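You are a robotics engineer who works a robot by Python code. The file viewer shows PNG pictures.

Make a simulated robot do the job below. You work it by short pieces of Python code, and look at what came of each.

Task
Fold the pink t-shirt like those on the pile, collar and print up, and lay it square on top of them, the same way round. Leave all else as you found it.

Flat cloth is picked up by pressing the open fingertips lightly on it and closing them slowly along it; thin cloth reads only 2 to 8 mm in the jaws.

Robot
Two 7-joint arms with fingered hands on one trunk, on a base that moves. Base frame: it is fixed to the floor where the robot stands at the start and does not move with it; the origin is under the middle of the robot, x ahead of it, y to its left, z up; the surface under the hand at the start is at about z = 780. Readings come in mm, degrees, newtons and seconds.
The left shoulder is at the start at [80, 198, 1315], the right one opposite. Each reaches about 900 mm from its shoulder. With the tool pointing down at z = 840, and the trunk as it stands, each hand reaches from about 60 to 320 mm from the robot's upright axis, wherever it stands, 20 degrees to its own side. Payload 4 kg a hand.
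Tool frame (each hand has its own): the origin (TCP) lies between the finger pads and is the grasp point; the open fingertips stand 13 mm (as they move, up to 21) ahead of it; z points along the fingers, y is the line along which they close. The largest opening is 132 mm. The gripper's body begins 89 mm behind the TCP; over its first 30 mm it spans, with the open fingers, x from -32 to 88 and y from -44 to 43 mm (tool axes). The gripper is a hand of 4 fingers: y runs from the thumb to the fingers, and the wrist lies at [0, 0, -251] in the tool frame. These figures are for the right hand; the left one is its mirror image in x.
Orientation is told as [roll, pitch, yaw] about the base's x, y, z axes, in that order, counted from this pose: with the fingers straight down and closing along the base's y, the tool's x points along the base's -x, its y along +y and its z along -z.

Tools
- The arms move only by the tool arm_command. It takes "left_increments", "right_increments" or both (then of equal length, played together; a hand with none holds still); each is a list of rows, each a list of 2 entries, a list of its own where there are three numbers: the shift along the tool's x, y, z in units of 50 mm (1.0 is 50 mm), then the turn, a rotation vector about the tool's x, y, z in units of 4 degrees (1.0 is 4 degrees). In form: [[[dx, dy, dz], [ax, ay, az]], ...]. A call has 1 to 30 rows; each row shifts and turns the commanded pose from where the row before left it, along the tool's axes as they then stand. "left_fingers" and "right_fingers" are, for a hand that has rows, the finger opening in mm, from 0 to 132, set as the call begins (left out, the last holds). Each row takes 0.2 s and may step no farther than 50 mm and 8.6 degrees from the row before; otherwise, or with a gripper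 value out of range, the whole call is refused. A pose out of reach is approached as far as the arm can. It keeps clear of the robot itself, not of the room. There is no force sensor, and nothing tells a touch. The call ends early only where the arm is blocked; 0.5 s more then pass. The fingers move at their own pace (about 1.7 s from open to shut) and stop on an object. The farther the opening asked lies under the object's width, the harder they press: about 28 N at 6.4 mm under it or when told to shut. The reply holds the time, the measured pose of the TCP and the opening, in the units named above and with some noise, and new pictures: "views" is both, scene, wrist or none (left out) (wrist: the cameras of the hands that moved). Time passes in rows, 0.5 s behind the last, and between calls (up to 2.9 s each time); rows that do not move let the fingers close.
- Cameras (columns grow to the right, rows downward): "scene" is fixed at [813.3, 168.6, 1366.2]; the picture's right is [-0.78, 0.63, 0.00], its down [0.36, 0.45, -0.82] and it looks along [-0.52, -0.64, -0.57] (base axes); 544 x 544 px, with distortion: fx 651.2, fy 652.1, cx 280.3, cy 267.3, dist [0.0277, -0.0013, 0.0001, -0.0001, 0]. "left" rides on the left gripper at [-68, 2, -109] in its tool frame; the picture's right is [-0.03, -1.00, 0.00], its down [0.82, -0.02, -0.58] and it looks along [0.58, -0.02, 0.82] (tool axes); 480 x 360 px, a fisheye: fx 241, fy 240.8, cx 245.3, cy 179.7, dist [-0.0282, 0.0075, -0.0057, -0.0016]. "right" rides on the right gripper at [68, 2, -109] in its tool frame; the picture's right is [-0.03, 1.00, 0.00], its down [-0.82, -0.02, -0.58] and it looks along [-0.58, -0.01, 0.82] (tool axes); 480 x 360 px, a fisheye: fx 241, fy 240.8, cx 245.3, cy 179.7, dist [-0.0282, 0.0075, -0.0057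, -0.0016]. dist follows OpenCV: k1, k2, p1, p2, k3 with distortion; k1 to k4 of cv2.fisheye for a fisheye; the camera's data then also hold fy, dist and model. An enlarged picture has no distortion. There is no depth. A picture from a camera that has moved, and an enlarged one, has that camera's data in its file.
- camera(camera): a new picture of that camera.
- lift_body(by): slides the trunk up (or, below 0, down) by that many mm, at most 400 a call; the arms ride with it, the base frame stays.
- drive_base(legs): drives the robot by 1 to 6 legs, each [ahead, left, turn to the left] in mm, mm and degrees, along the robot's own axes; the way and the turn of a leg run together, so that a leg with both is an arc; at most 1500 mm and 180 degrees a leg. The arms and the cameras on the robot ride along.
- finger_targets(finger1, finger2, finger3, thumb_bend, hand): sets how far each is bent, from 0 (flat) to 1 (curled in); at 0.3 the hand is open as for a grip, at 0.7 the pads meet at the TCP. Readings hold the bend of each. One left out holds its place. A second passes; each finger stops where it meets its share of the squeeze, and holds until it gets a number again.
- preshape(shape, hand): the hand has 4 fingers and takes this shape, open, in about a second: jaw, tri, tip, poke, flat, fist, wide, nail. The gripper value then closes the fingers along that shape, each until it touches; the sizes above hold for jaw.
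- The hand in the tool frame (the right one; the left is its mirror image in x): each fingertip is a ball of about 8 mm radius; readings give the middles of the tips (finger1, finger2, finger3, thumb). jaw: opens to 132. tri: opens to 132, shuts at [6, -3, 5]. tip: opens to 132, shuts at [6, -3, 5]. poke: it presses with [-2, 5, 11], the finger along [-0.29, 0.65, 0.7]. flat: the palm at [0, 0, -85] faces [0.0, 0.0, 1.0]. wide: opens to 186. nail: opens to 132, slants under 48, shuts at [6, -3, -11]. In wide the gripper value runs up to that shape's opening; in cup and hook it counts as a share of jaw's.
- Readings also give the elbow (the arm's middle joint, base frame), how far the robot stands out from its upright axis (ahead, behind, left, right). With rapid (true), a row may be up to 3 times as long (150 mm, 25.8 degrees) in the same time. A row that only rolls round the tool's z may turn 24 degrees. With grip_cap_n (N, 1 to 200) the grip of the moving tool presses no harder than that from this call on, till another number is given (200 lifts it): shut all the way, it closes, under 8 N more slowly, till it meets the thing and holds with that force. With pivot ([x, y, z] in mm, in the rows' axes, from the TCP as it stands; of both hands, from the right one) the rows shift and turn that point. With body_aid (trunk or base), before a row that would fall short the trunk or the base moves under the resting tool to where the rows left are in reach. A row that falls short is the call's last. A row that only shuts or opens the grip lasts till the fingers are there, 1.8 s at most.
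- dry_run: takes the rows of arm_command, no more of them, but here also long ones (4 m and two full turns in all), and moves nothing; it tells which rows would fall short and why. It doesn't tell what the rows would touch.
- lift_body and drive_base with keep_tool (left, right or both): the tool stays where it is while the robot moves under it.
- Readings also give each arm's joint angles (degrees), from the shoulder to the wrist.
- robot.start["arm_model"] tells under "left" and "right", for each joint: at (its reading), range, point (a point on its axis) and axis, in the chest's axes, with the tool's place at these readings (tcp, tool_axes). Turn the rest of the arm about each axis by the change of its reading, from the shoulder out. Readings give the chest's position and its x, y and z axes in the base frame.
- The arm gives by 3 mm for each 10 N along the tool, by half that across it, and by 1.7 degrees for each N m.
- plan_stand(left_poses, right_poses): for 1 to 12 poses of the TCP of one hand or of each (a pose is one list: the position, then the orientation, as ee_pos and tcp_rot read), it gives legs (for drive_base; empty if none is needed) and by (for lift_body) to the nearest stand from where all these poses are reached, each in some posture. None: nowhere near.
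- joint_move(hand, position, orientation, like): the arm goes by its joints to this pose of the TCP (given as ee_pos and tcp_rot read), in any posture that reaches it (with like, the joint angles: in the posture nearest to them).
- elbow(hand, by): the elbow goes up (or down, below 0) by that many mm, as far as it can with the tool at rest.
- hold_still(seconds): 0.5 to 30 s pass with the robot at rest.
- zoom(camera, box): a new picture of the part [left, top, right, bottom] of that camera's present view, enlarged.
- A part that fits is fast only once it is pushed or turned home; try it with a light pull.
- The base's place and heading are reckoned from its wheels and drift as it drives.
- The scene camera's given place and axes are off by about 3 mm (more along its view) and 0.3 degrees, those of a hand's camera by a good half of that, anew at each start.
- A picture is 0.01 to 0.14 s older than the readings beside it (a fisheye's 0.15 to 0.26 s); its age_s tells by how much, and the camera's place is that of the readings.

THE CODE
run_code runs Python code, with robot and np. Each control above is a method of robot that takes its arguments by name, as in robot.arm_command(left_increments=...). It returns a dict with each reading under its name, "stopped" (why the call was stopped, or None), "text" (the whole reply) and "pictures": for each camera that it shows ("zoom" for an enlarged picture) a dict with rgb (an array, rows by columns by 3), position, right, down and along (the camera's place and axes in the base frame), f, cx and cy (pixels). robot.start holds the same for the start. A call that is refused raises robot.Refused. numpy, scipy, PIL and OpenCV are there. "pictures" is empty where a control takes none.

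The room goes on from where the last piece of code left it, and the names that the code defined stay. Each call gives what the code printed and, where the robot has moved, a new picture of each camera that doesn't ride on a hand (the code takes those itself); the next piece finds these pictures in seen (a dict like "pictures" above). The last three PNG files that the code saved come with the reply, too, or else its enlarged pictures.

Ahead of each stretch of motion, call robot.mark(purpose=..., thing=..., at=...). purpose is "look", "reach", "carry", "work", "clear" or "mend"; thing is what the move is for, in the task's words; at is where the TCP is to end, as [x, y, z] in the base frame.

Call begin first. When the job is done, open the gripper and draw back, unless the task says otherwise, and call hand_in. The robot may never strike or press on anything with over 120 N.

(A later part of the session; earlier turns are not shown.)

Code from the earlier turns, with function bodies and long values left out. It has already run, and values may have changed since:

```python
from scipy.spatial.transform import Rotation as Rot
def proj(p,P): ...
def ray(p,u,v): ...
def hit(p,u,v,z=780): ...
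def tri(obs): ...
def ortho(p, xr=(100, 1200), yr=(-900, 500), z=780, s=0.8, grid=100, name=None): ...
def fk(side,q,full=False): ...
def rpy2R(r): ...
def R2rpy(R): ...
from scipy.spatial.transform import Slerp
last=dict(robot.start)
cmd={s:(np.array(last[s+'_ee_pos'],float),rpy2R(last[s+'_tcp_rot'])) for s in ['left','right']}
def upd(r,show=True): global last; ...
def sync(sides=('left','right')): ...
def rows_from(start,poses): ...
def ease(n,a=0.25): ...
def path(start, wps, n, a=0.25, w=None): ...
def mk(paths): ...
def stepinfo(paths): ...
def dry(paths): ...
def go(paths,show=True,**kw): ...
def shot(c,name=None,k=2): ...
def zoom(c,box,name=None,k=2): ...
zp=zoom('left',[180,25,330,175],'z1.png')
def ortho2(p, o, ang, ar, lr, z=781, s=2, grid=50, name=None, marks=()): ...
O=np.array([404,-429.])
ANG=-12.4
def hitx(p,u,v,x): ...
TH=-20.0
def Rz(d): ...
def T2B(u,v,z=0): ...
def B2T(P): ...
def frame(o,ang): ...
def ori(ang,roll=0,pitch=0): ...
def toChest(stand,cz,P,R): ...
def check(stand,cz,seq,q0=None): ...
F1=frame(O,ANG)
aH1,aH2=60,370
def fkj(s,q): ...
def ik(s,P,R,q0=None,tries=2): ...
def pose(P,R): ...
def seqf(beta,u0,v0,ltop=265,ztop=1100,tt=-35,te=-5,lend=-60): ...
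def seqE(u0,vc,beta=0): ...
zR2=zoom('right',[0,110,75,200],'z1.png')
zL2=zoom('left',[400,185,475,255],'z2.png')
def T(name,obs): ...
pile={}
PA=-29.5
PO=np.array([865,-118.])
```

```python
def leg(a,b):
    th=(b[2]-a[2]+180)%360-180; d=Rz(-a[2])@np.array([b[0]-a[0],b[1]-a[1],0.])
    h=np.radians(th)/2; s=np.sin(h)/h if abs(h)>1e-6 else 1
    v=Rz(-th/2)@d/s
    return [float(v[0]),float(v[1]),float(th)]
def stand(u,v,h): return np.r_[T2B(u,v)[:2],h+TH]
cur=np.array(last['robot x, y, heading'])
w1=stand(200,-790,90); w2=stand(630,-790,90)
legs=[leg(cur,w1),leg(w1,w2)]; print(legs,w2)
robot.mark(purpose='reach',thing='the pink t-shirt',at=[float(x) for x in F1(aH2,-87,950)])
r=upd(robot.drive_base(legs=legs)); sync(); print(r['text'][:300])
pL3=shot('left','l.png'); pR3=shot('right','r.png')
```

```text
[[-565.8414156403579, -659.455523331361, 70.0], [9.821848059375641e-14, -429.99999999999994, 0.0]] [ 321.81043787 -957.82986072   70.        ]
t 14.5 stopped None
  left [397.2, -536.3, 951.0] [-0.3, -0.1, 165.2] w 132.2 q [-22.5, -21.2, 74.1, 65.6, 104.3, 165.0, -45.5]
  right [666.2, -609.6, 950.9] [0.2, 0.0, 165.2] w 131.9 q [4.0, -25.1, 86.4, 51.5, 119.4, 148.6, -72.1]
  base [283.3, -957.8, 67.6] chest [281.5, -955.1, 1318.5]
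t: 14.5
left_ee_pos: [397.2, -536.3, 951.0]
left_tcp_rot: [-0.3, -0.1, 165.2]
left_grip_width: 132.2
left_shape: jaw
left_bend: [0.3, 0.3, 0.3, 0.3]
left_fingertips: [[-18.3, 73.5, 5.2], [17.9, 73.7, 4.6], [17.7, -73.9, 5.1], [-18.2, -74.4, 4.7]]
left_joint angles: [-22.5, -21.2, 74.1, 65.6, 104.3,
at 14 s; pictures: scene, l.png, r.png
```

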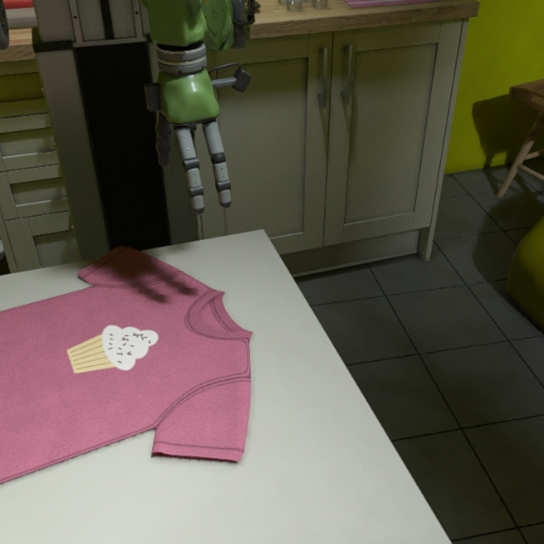

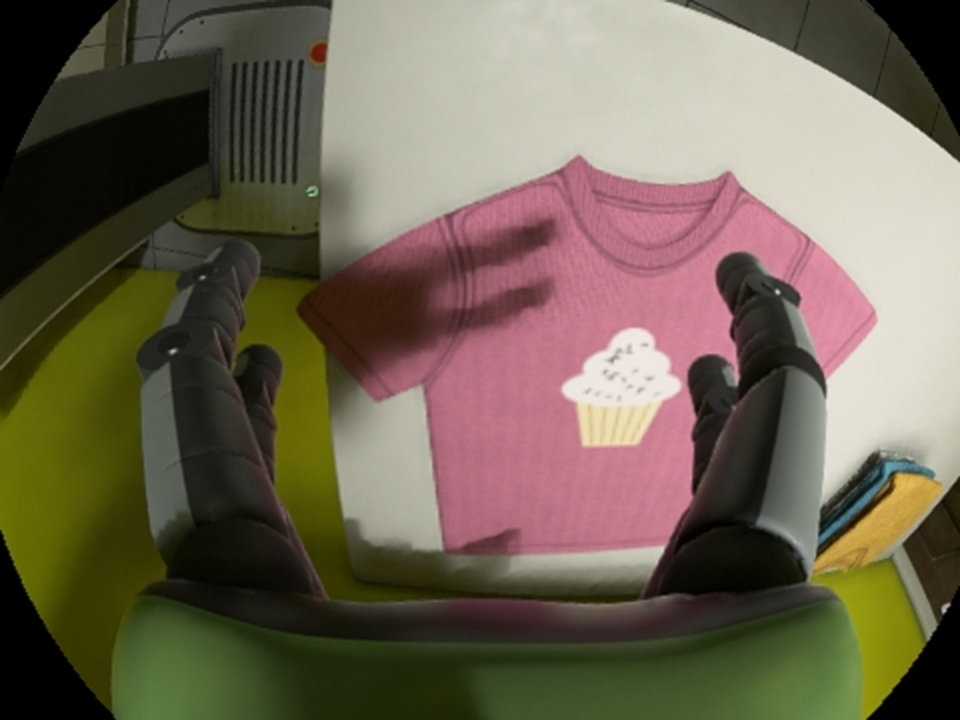

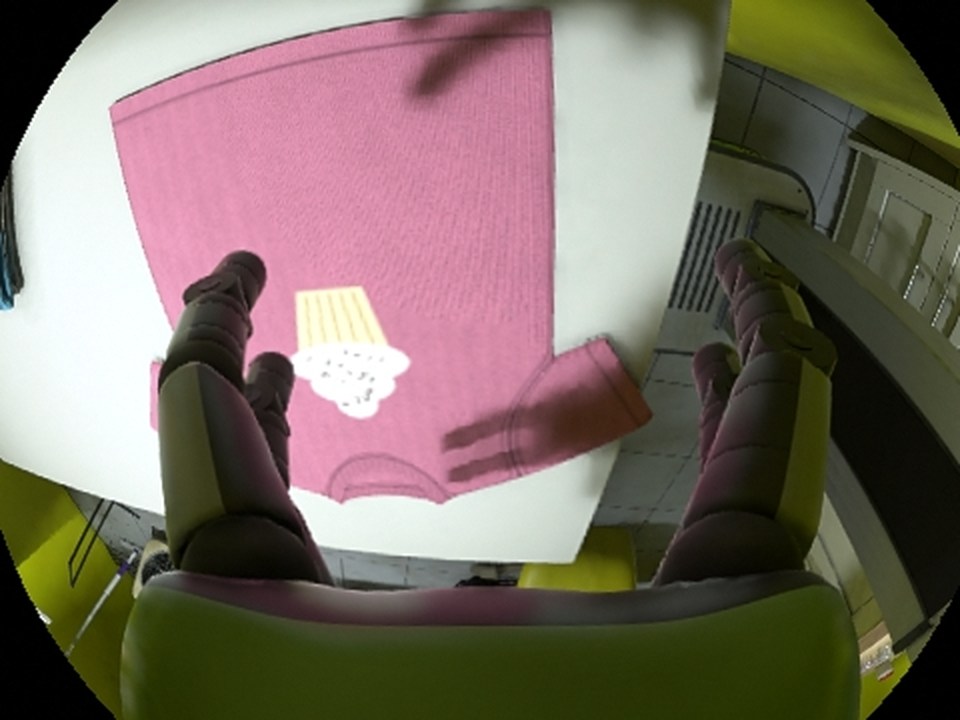

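```python
ortho2(pL3,O,ANG,(-130,440),(-290,270),z=782,s=1.8,name='a.png')
ortho2(pR3,O,ANG,(-130,440),(-290,270),z=782,s=1.8,name='b.png')
c1=T('collar R',[(pL3,580,155),(pR3,443,504)])
c2=T('collar L',[(pL3,731,171),(pR3,342,504)])
h1=T('hem R',[(pL3,444,554),(pR3,550,11)])
T('armpit R',[(pL3,424,385),(pR3,553,357)])
T('cake',[(pL3,584,446),(pR3,361,287)]);T('cake',[(pL3,639,445),(pR3,297,291)])
print(hit(pR3,110/2,107/2,782),B2T(hit(pR3,576/2,563/2,780)))
```

```text
collar R [ 393. -481.  778.] table [ 534. -318.  778.] [array([-1.5, -0.2]), array([-0.9,  0.1])]
collar L [ 416. -384.  779.] table [ 522. -218.  779.] [array([-0.9, -0.3]), array([-0.6,  0.2])]
hem R [ 755. -670.  786.] table [ 939. -371.  786.] [array([ 0.8, -0. ]), array([1.7, 0.1])]
armpit R [ 533. -618.  781.] table [ 712. -398.  781.] [array([ 0.4, -0. ]), array([0.5, 0. ])]
cake [ 625. -510.  783.] table [ 761. -265.  783.] [array([-0.1, -0. ]), array([-0.1,  0. ])]
cake [ 637. -464.  783.] table [ 757. -218.  783.] [array([-0.7, -0.2]), array([-0.8,  0.2])]
[ 822.93564872 -382.35986682  782.        ] [ 430.62443645 -469.03287885  780.        ]
at 14 s; pictures: a.png, b.png
```

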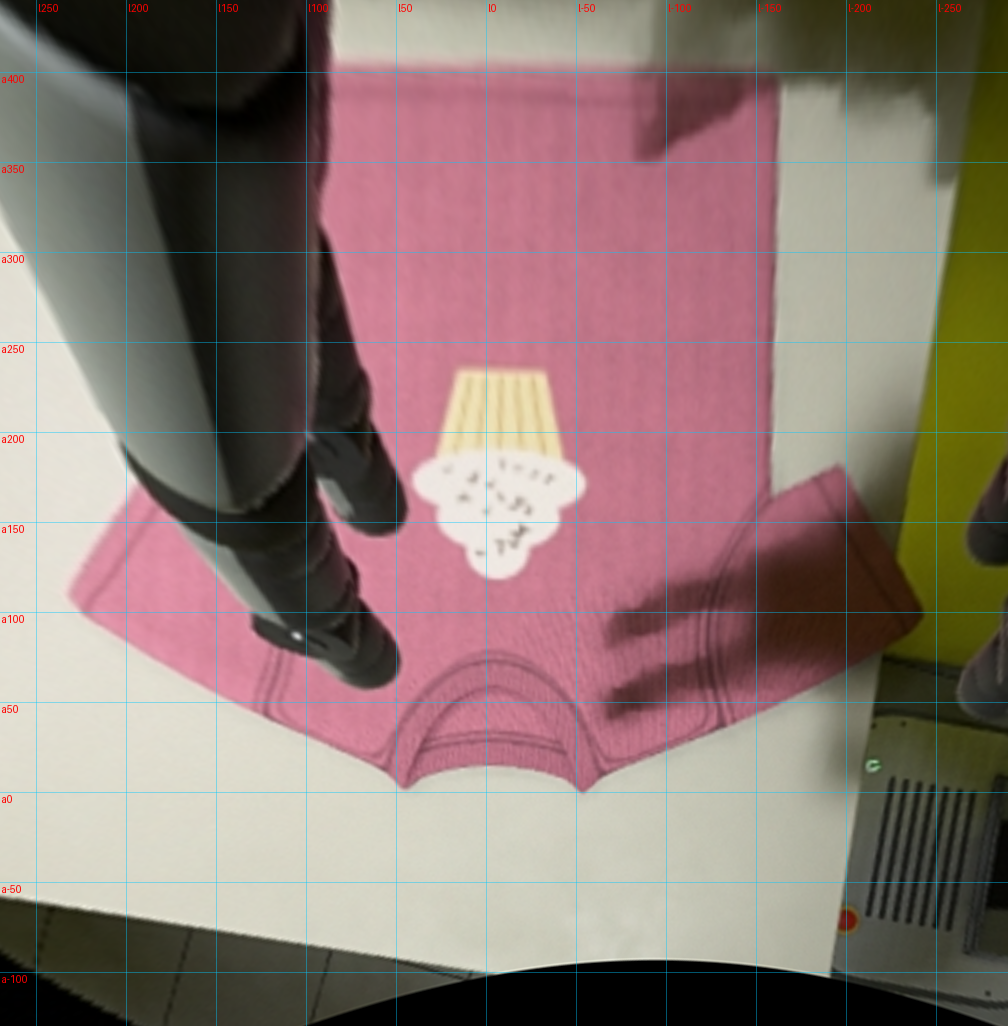

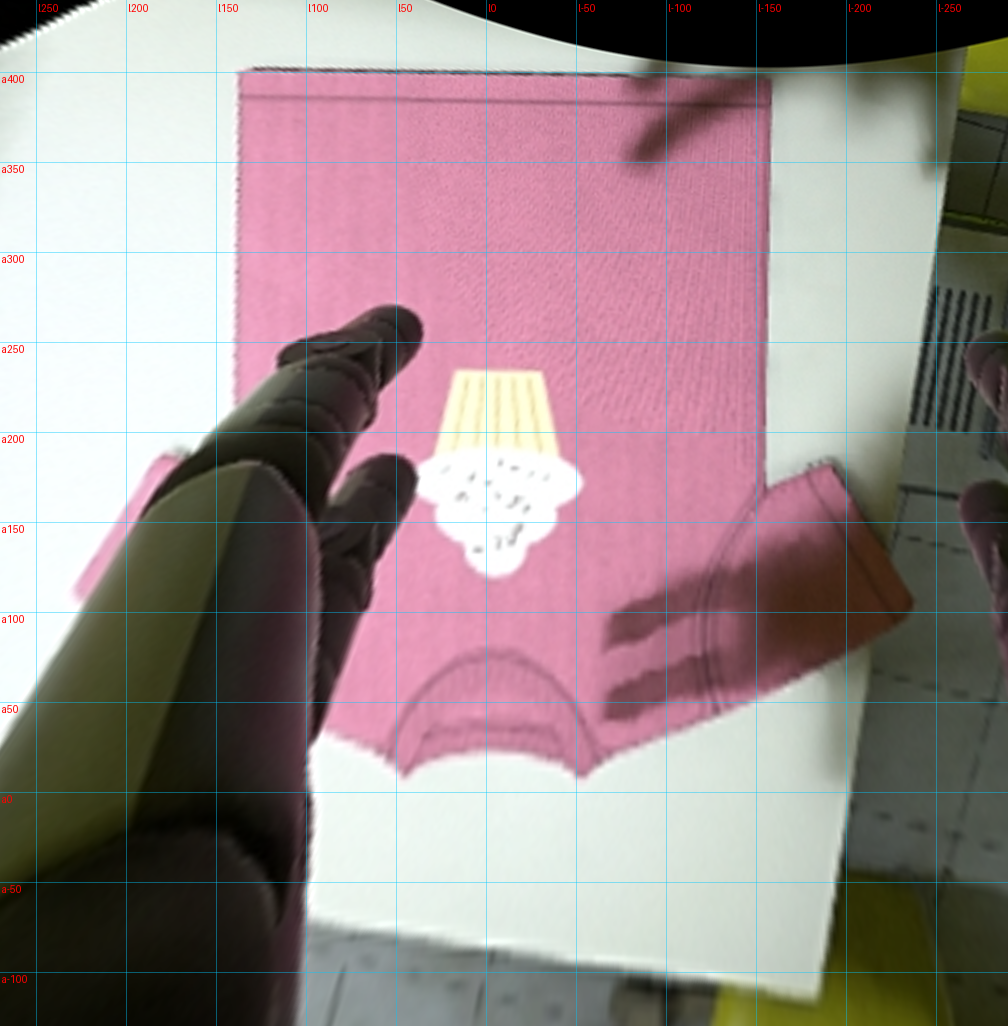

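```python
Ow=np.r_[O,0]; On=F1(1,-3.5,0); DR=-1.05
def W2O(P): return Rz(DR)@(np.asarray(P,float)-Ow)+On
def O2W(P): return Rz(-DR)@(np.asarray(P,float)-On)+Ow
def T2B(u,v,z=0): return W2O(Rz(TH)@np.array([u,v,z],float))
def B2T(P): return Rz(-TH)@O2W(P)
A1=ANG+DR; F1=frame(On,A1); Y1=A1+180
print('base in table frame',B2T(np.r_[last['robot x, y, heading'][:2],0]))
tg={'left':F1(aH1,-86,811),'right':F1(aH2,-86,811)}
pl={s:path(cmd[s],[(tg[s]*[1,1,0]+[0,0,860],ori(Y1)),(tg[s],ori(Y1))],8) for s in tg}
stepinfo(pl)
robot.mark(purpose='reach',thing='the pink t-shirt, along its fold line',at=[float(x) for x in tg['right']])
r=go(pl,left_fingers=50,right_fingers=50)
print(tg); print(r['left_fingertips'],r['left_bend'],r['right_fingertips'],r['right_bend'])
pL=shot('left','l.png'); pR=shot('right','r.png')
```

```text
base in table frame [ 602.13778808 -798.50730219    0.        ]
left_increments 8 max step 24.7 deg 0.3
right_increments 8 max step 29.2 deg 0.3
t 17.0 stopped None
  left [442.8, -532.3, 811.7] [-0.1, -0.2, 166.5] w 49.2 q [-26.3, -4.9, 39.6, 68.1, 133.4, 129.0, -11.3]
  right [745.6, -604.4, 810.5] [0.1, -0.1, 166.3] w 50.0 q [12.9, -7.6, 54.6, 50.0, 139.5, 119.6, -62.2]
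  base [283.5, -957.8, 67.6] chest [284.0, -956.4, 1316.0]
{'left': array([ 442.5761767 , -530.23019282,  811.        ]), 'right': array([ 744.07389028, -602.33517672,  811.        ])}
[[-18.3, 32.9, 5.0], [18.2, 33.0, 5.1], [17.7, -33.6, 5.5], [-17.5, -33.2, 4.9]] [0.55, 0.55, 0.55, 0.55] [[17.9, 33.2, 5.4], [-17.5, 33.1, 4.9], [-18.4, -33.5, 5.2], [18.3, -33.2, 4.4]] [0.55, 0.55, 0.55, 0.55]
at 17 s; pictures: scene, l.png, r.png
```

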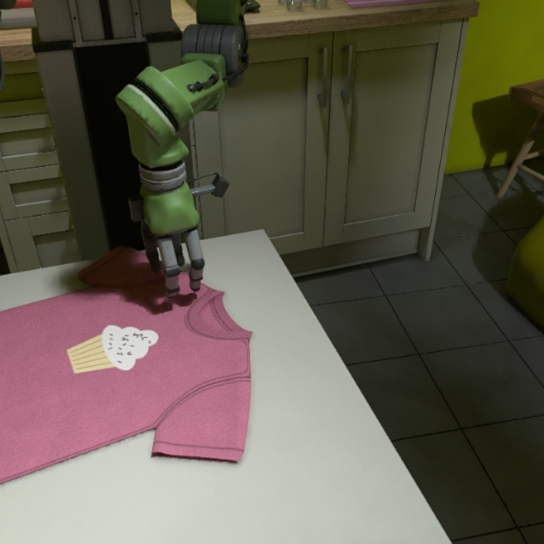

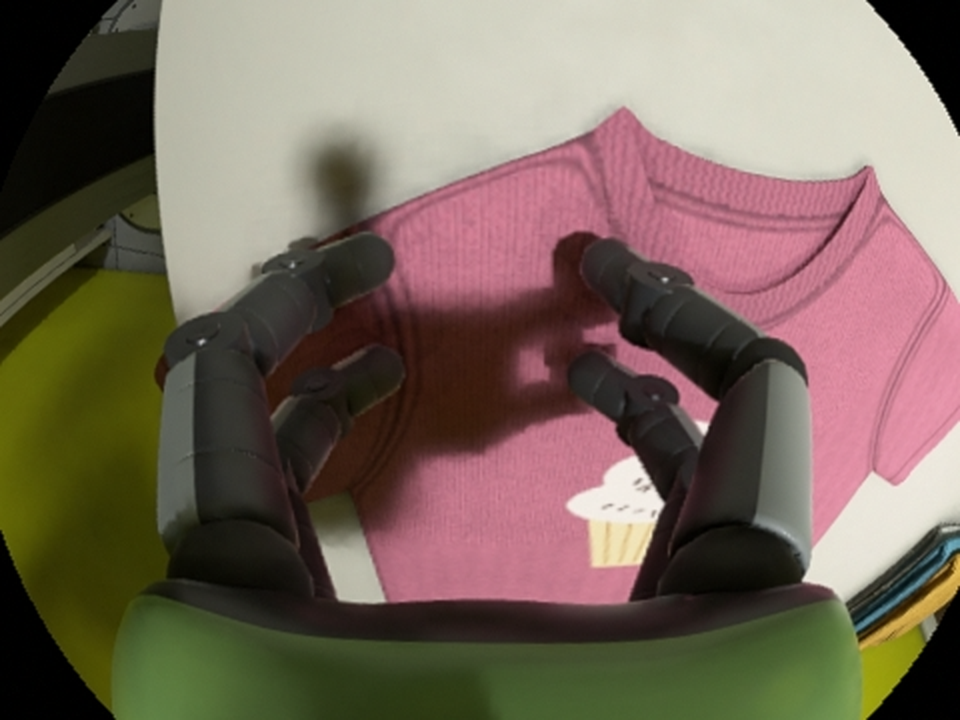

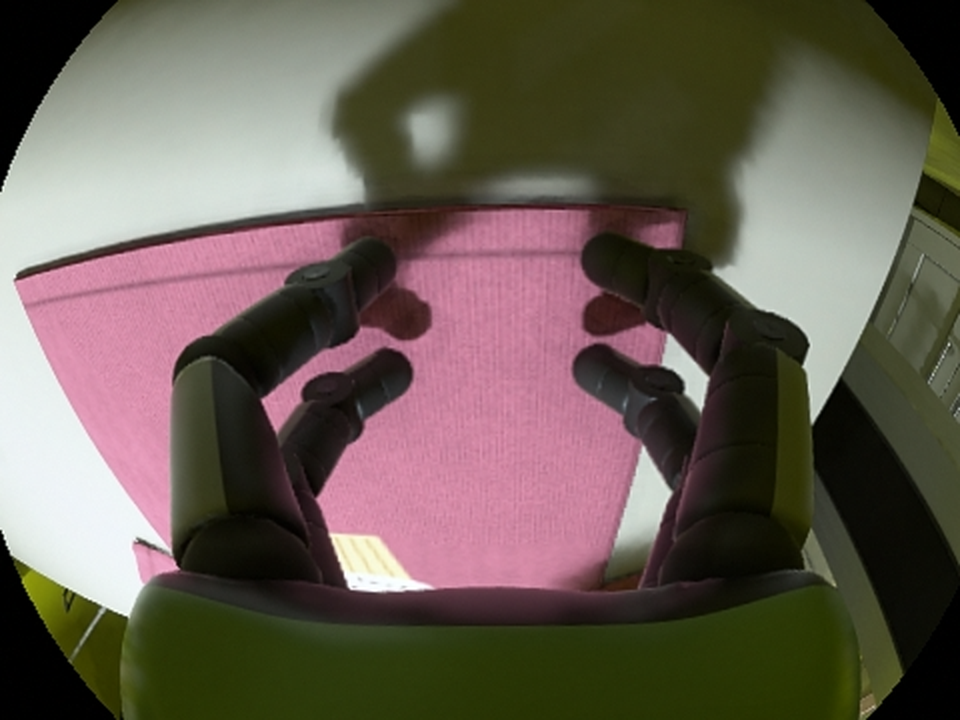

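```python
T('collar R',[(pL3,580,155),(pL,625,106)]);T('collar L',[(pL3,731,171),(pL,870,166)])
T('hem R',[(pR3,550,11),(pR,686,211)]);T('hem L',[(pR3,110,107),(pR,16,281)])
def shift(s,d,n=1,a=0): 
    P,R=cmd[s]; return [(P+np.array(d,float)*k,R) for k in ease(n,a)]
def fing(r):
    for s in ['left','right']: print(s,'dz',round(r[s+'_ee_pos'][2]-cmd[s][0][2],1),r[s+'_bend'],r[s+'_fingertips'])
r=go({'left':shift('left',[0,2,-19.5],3),'right':shift('right',[-1,2,-18.5],3)}); fing(r)
pL=shot('left','l.png'); pR=shot('right','r.png')
```

```text
collar R [ 394. -479.  772.] table [ 534. -312.  772.] [array([-0.2, -0.2]), array([0.4, 0.4])]
collar L [ 418. -381.  776.] table [ 520. -212.  776.] [array([0. , 0.1]), array([-0. , -0.2])]
hem R [ 756. -669.  780.] table [ 940. -359.  780.] [array([-0.1,  0.1]), array([ 0.2, -0.1])]
hem L [ 823. -381.  780.] table [899. -66. 780.] [array([0.1, 0.1]), array([-0.2, -0.1])]
t 17.9 stopped None
  left [443.4, -529.3, 795.3] [0.0, -0.1, 166.5] w 49.2 q [-26.0, -3.4, 36.6, 67.2, 136.2, 124.9, -9.0]
  right [743.6, -600.0, 796.5] [0.0, 0.0, 166.4] w 50.4 q [12.4, -5.9, 51.6, 49.2, 141.2, 116.4, -60.1]
  base [283.5, -957.8, 67.6] chest [284.0, -956.8, 1315.9]
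left dz 3.8 [0.55, 0.55, 0.55, 0.55] [[-18.3, 32.9, 5.0], [18.2, 33.0, 5.1], [17.7, -33.6, 5.5], [-17.5, -33.2, 4.9]]
right dz 4.0 [0.55, 0.55, 0.55, 0.55] [[17.9, 33.2, 5.4], [-17.5, 33.1, 4.9], [-17.4, -32.0, 4.9], [18.3, -33.2, 4.4]]
at 18 s; pictures: scene, l.png, r.png
```

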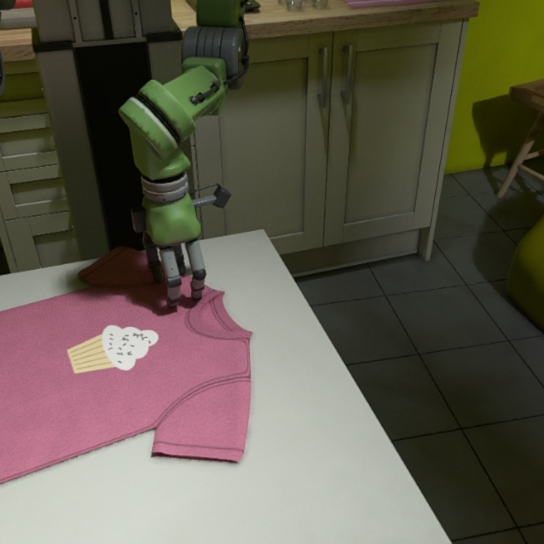

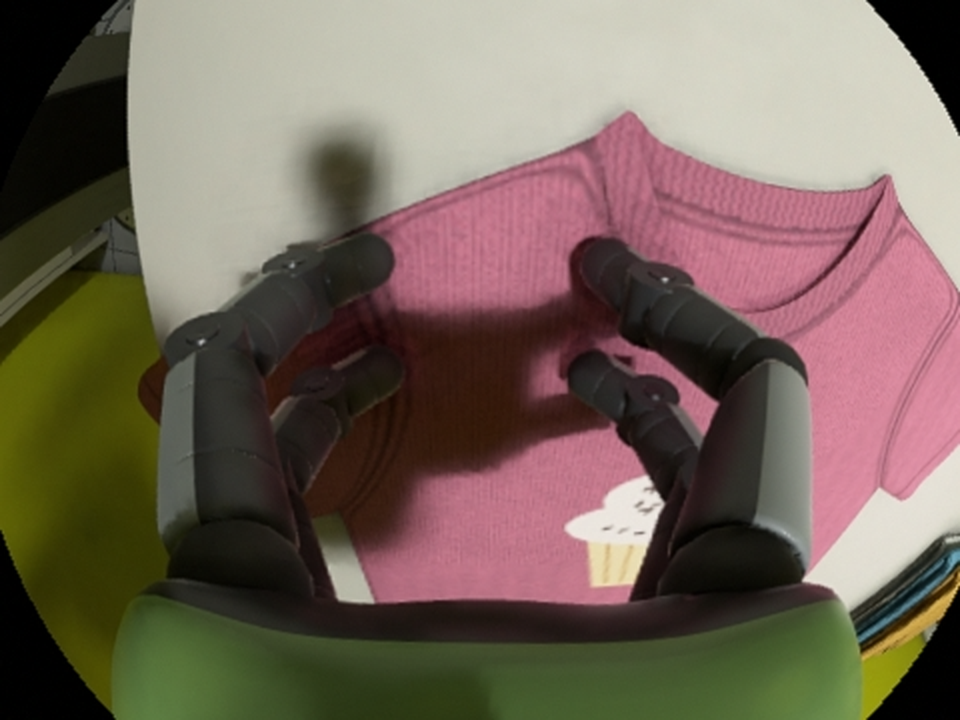

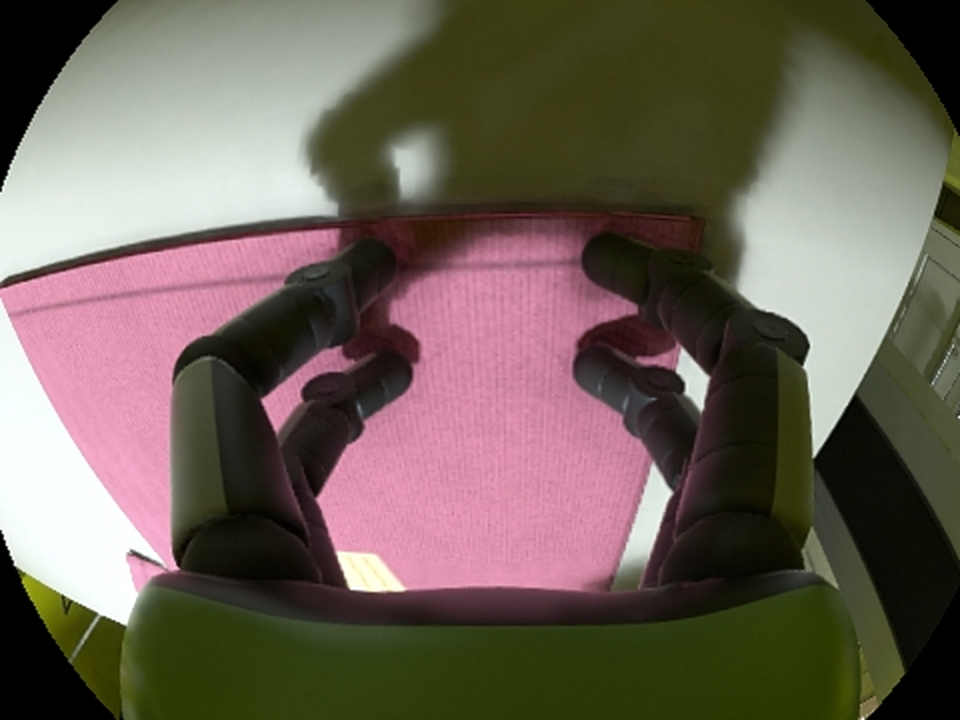

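```python
robot.mark(purpose='work',thing='the pink t-shirt: pinch along the fold line',at=[float(x) for x in cmd['right'][0]])
for w in [34,18,0]:
    r=go({s:shift(s,[0,0,0],1) for s in ['left','right']},show=False,left_fingers=w,right_fingers=w)
    print(w,r['t'],r['left_grip_width'],r['right_grip_width'],r['left_ee_pos'],r['right_ee_pos'])
fing(r)
pL=shot('left','l.png'); pR=shot('right','r.png')
```

```text
34 18.6 38.6 39.8 [444.2, -528.3, 795.5] [744.6, -600.0, 795.4]
18 19.4 18.5 19.2 [442.2, -529.2, 792.9] [743.0, -601.2, 792.8]
0 20.1 15.5 15.0 [442.3, -529.0, 793.1] [743.7, -600.2, 794.2]
left dz 1.6 [0.72, 0.71, 0.71, 0.67] [[-17.4, 6.8, 0.9], [17.8, 7.5, 1.1], [17.9, -8.6, 1.6], [-18.1, -8.7, 1.8]]
right dz 1.7 [0.72, 0.71, 0.71, 0.66] [[17.5, 7.4, 0.9], [-17.6, 7.7, 1.2], [-18.2, -7.2, 1.4], [18.2, -10.9, 3.4]]
at 20 s; pictures: scene, l.png, r.png
```

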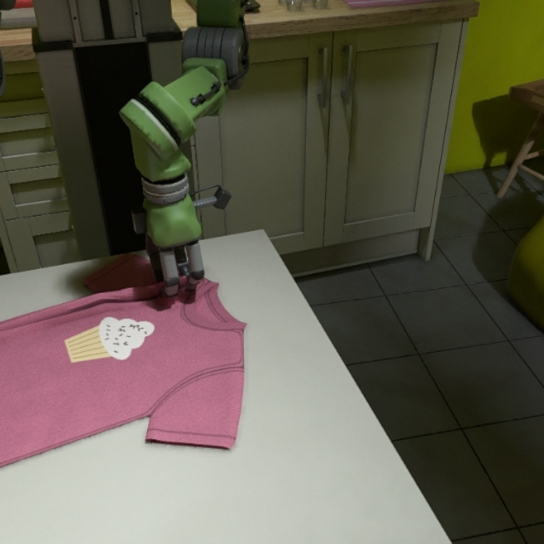

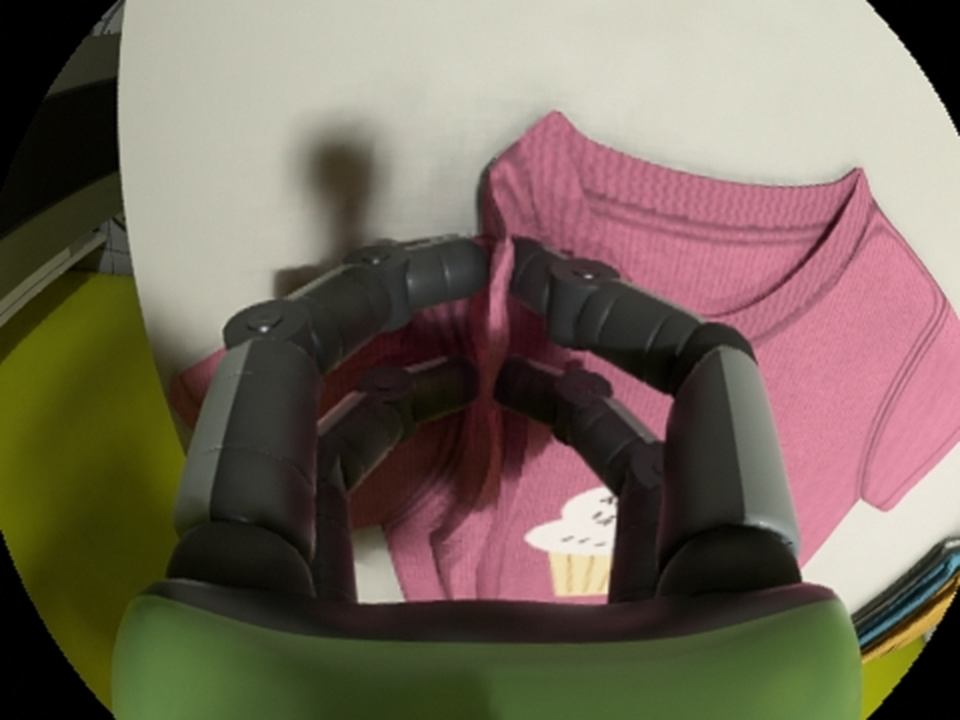

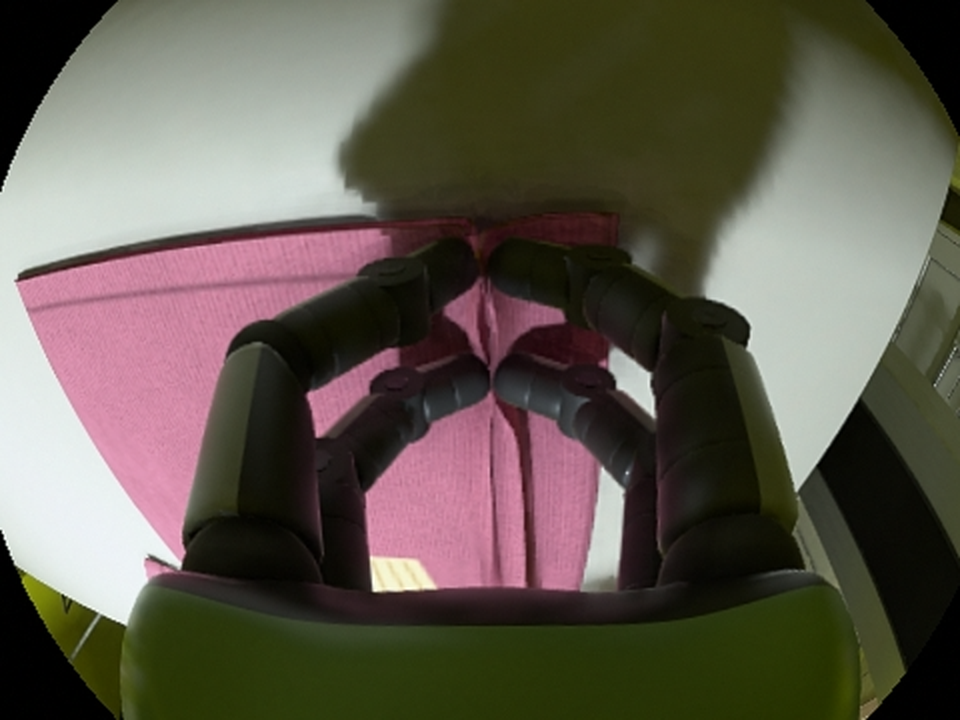

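```python
zoom('right',[190,80,300,190],'z1.png')
robot.mark(purpose='work',thing='the pink t-shirt: lift it to turn it face down',at=[float(x) for x in cmd['right'][0]+[0,0,65]])
r=go({s:shift(s,[0,0,65],5,0.3) for s in ['left','right']}); fing(r)
pL=shot('left','l.png'); pR=shot('right','r.png')
```

```text
t 21.8 stopped None
  left [443.2, -528.3, 858.2] [0.0, -0.2, 166.5] w 14.7 q [-26.0, -6.7, 47.8, 67.7, 126.1, 139.7, -18.9]
  right [743.7, -601.9, 857.2] [-0.1, -0.1, 166.4] w 13.5 q [12.5, -9.5, 62.2, 50.3, 133.7, 129.0, -67.5]
  base [283.5, -957.8, 67.6] chest [283.3, -955.5, 1314.8]
left dz 1.7 [0.72, 0.71, 0.71, 0.67] [[-17.4, 6.8, 0.9], [17.8, 8.7, 2.4], [18.0, -7.6, 1.4], [-18.1, -8.7, 1.8]]
right dz -0.3 [0.72, 0.71, 0.71, 0.66] [[17.5, 7.4, 0.9], [-18.1, 8.4, 2.1], [-18.2, -7.2, 1.4], [18.2, -10.9, 3.4]]
at 22 s; pictures: scene, z1.png, l.png, r.png
```

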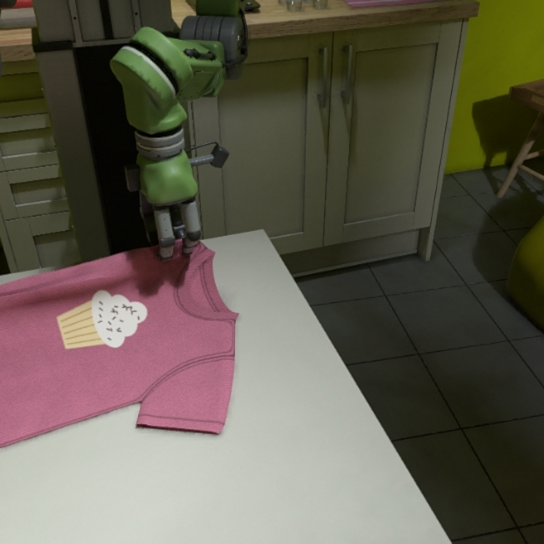

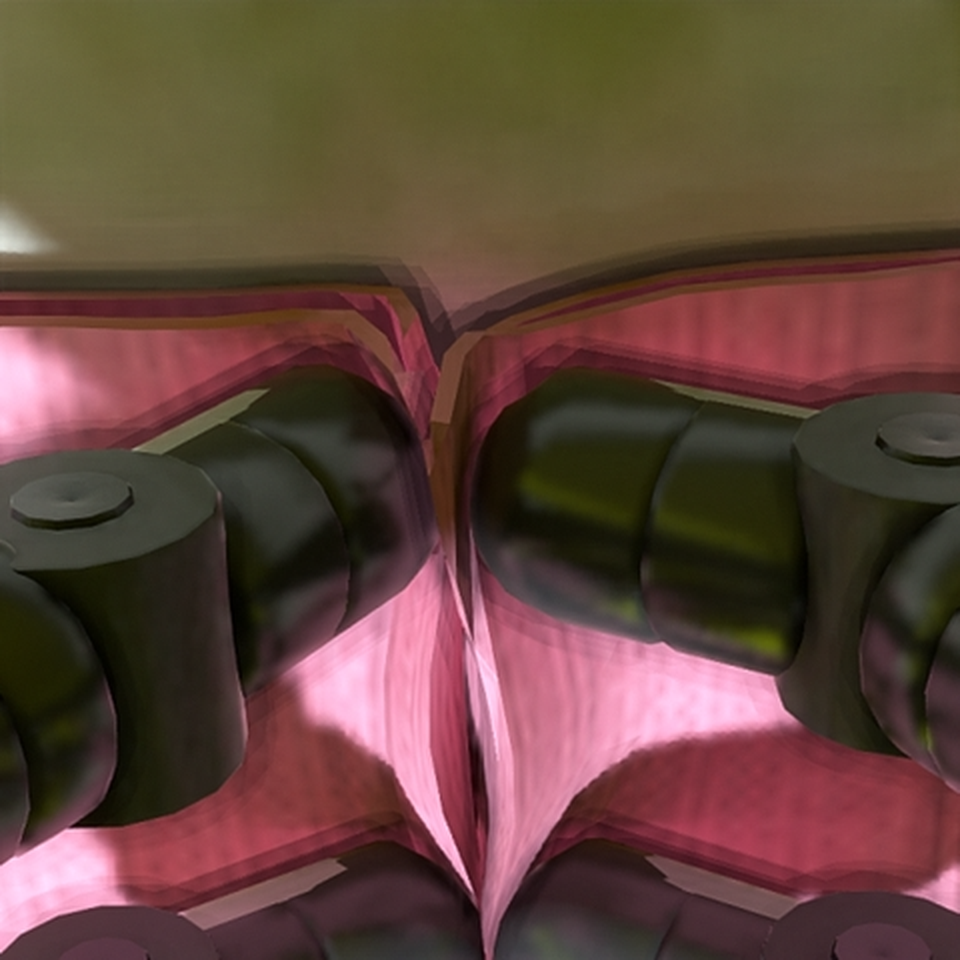

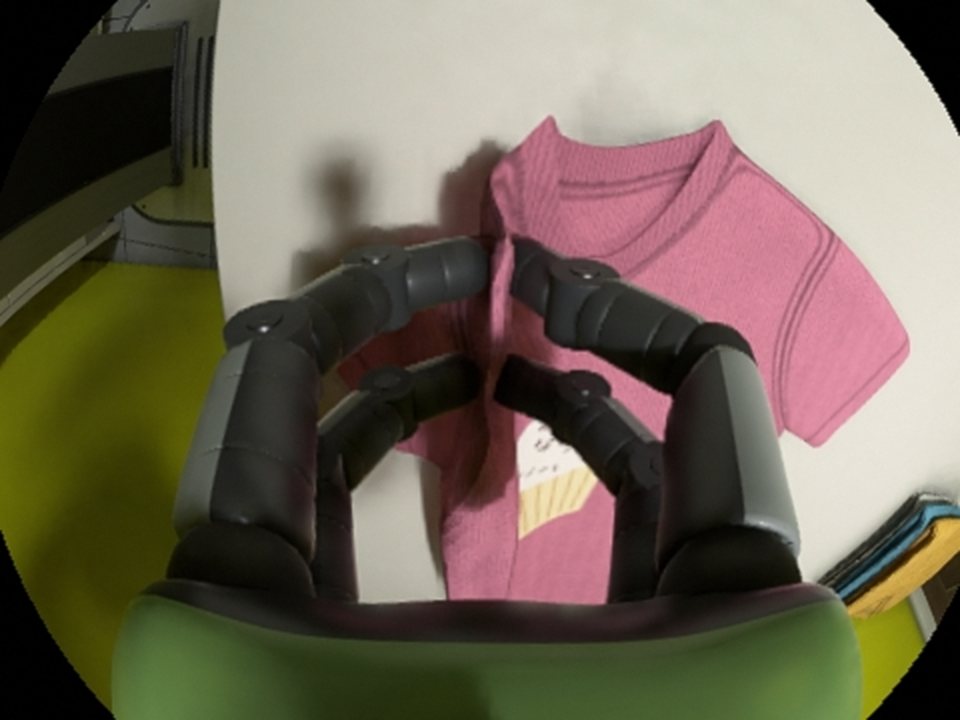

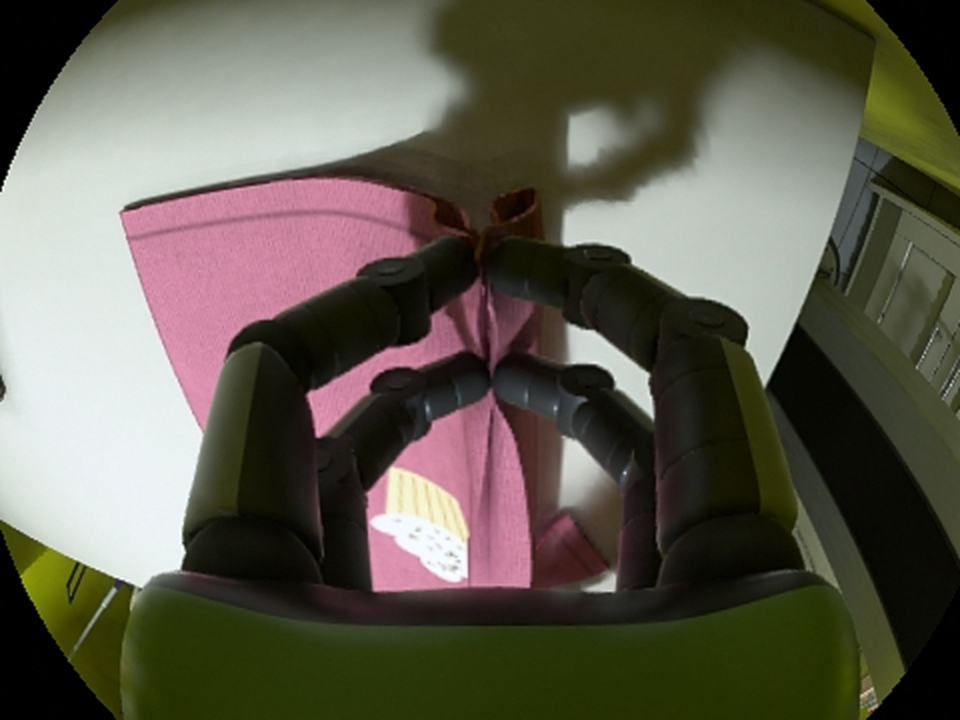

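```python
THo=TH+DR
F2=frame(T2B(455,-178),THo); Y2=THo+180
def rob(P):
    b=last['robot x, y, heading']; return Rz(-b[2])@(np.asarray(P)-[b[0],b[1],0])
aH={'left':aH1,'right':aH2}
top={s:(F2(aH[s],-262,1108),ori(Y2,-35)) for s in aH}
print({s:np.round(rob(top[s][0])) for s in top}, top['left'][1][:,2])
pl={}
for s in aH:
    P0,R0_=cmd[s]; P1,R1=top[s]
    mid=(P0+(P1-P0)*[0.35,0.35,0.5], Slerp([0,1],Rot.from_matrix([R0_,R1]))(0.6).as_matrix())
    pl[s]=path(cmd[s],[mid,top[s]],14,a=0.3,w=[1,1])
print([round(np.linalg.norm(a[0]-b[0])) for a,b in zip(pl['left'],pl['right'])])
lay={s:path(top[s],[(F2(aH[s],-200,1070),ori(Y2,-33)),(F2(aH[s],-60,930),ori(Y2,-22)),(F2(aH[s],68,806),ori(Y2,-10))],14) for s in aH}
dry({s:pl[s]+lay[s] for s in aH});
```

```text
{'left': array([ 356.,   96., 1108.]), 'right': array([ 364., -214., 1108.])} [ 0.20601863  0.53530015 -0.81915204]
[309, 309, 309, 309, 309, 309, 309, 309, 309, 309, 309, 310, 310, 310]
left_increments 28 max step 40.5 deg 4.1
right_increments 28 max step 40.5 deg 4.1
right hand would fall short: row 12, 13, 14, 27, 28 (row 12: the arm would meet the robot's body; short by 21.0 mm and 2.0 degrees; another posture of the arm reaches the last pose; with body_aid the robot looks for a place from which the rows are in reach)
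left fingertips at the last pose, as now bent (base frame): [[431.0, -284.0, 804.0], [465.0, -298.0, 803.0], [470.0, -283.0, 807.0], [437.0, -269.0, 806.0]]
right fingertips at the last pose, as now bent (base frame): [[754.0, -409.0, 804.0], [720.0, -397.0, 803.0], [726.0, -382.0, 805.0], [760.0, -393.0, 805.0]]
at 23 s; pictures: scene
```

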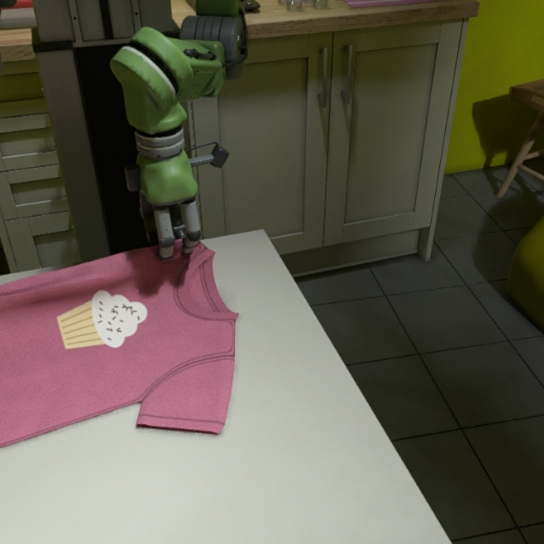

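```python
def liftpath(ltop,ztop,tt,n=14):
    top={s:(F2(aH[s],ltop,ztop),ori(Y2,tt)) for s in aH}; pl={}
    for s in aH:
        P0,R0_=cmd[s]; P1,R1=top[s]
        mid=(P0+(P1-P0)*[0.35,0.35,0.5], Slerp([0,1],Rot.from_matrix([R0_,R1]))(0.6).as_matrix())
        pl[s]=path(cmd[s],[mid,top[s]],n,a=0.3,w=[1,1])
    return pl,top
for lt,zt,tt in [(-240,1108,-35),(-240,1108,-30),(-220,1108,-35),(-220,1108,-28),(-200,1108,-32)]:
    pl,top=liftpath(lt,zt,tt)
    lay={s:path(top[s],[(F2(aH[s],lt+60,1070),ori(Y2,tt+2)),(F2(aH[s],40,860),ori(Y2,-8))],12) for s in aH}
    t=robot.dry_run(**mk({s:pl[s]+lay[s] for s in aH}))['text']; print(lt,zt,tt,t.split('left fingertips')[0][:330])
```

```text
-240 1108 -35 right hand would fall short: row 13, 14 (row 13: the arm would meet the robot's body; short by 15.0 mm and 1.0 degrees; another posture of the arm reaches the last pose; with body_aid the robot looks for a place from which the rows are in reach)

-240 1108 -30 right hand would fall short: row 11, 12, 13, 14 (row 11: the arm would meet the robot's body; short by 9.0 mm and 1.0 degrees; another posture of the arm reaches the last pose; with body_aid the robot looks for a place from which the rows are in reach)

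-220 1108 -35 every row is in reach

-220 1108 -28 right hand would fall short: row 11, 12, 13, 14 (row 11: the arm would meet the robot's body; short by 8.0 mm and 1.0 degrees; another posture of the arm reaches the last pose; with body_aid the robot looks for a place from which the rows are in reach)

-200 1108 -32 every row is in reach
at 23 s; pictures: scene
```

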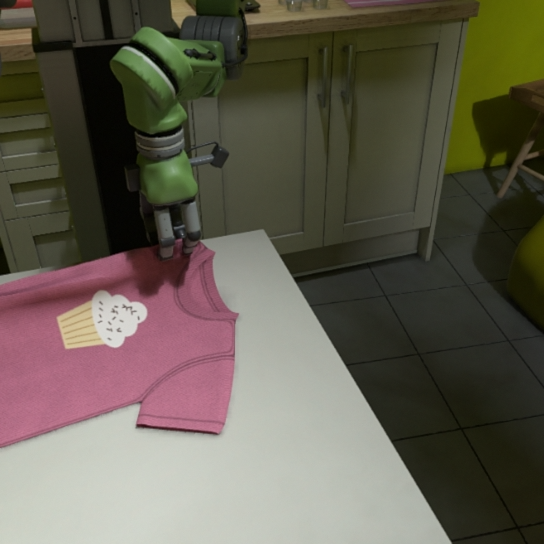

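```python
pl,top=liftpath(-218,1110,-36)
robot.mark(purpose='work',thing='the pink t-shirt: lift it to turn it face down',at=[float(x) for x in top['right'][0]])
r=go(pl); fing(r)
pL=shot('left','l.png'); pR=shot('right','r.png'); pS=shot('scene','s.png')
```

```text
t 25.5 stopped stopped in row 8 (right hand): the arm was blocked; the commanded pose is now the measured one
  left [417.1, -535.1, 962.5] [-18.2, 0.7, 162.5] w 14.8 q [-30.3, -26.0, 63.2, 88.6, 114.1, 141.9, -25.1]
  right [709.9, -617.8, 958.1] [-17.7, 0.3, 162.6] w 12.4 q [13.1, -32.9, 74.3, 79.7, 137.8, 130.8, -63.8]
  base [283.5, -957.8, 67.6] chest [284.1, -955.8, 1315.1]
t: 25.5
left_ee_pos: [417.1, -535.1, 962.5]
left_tcp_rot: [-18.2, 0.7, 162.5]
left_grip_width: 14.8
left_shape: jaw
left_bend: [0.72, 0.71, 0.71, 0.67]
left_fingertips: [[-17.4, 6.8, 0.9], [17.8, 8.7, 2.4], [18.0, -7.6, 1.4], [-18.1, -8.5, 2.8]]
left_joint angles: [-30.3, -26.0, 63.2, 88.6, 114.1, 141.9, -25.1]
left_elbow: [174.7, -773.5, 1051.3]
right_ee_pos: [709.9, -617.8, 958.1]
right_tcp_rot: [-17.7, 0.3, 162.6]
right_grip_width: 12.4
right_shape: jaw
right_bend: [0.72, 0.71, 0.71, 0.67]
right_fingertips: [[17.5, 7.4, 0.9], [-18.5, 6.6, 1.5], [-18.2, -7.2, 1.4], [18.2, -10.9, 3.4]]
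right_joint angles: [13.1, -32.9, 74.3, 79.7, 137.8, 130.8, -63.8]
right_elbow: [523.5, -921.9, 1072.3]
left joints allow a turn about the tool's z of: [160.0, -210.0]
right joints allow a turn about the tool's z of: [260.0, -80.0]
trunk travel left (down, up): [-725.0, 115.0]
robot x, y, heading: [283.5, -957.8, 67.6]
stands out: [523.0, 275.0, 313.0, 365.0]
chest position: [284.1, -955.8, 1315.1]
chest axes: [[0.3806, 0.9247, -0.0025], [-0.9248, 0.3806, 0.0007], [0.0016, 0.0021, 1.0]]
stopped in row 8 (right hand): the arm was blocked; the commanded pose is now the measured one
left dz -147.5 [0.72, 0.71, 0.71, 0.67] [[-17.4, 6.8, 0.9], [17.8, 8.7, 2.4], [18.0, -7.6, 1.4], [-18.1, -8.5, 2.8]]
right dz -151.9 [0.72, 0.71, 0.71, 0.67] [[17.5, 7.4, 0.9], [-18.5, 6.6, 1.5], [-18.2, -7.2, 1.4], [18.2, -10.9, 3.4]]
at 27 s; pictures: scene, l.png, r.png, s.png
```

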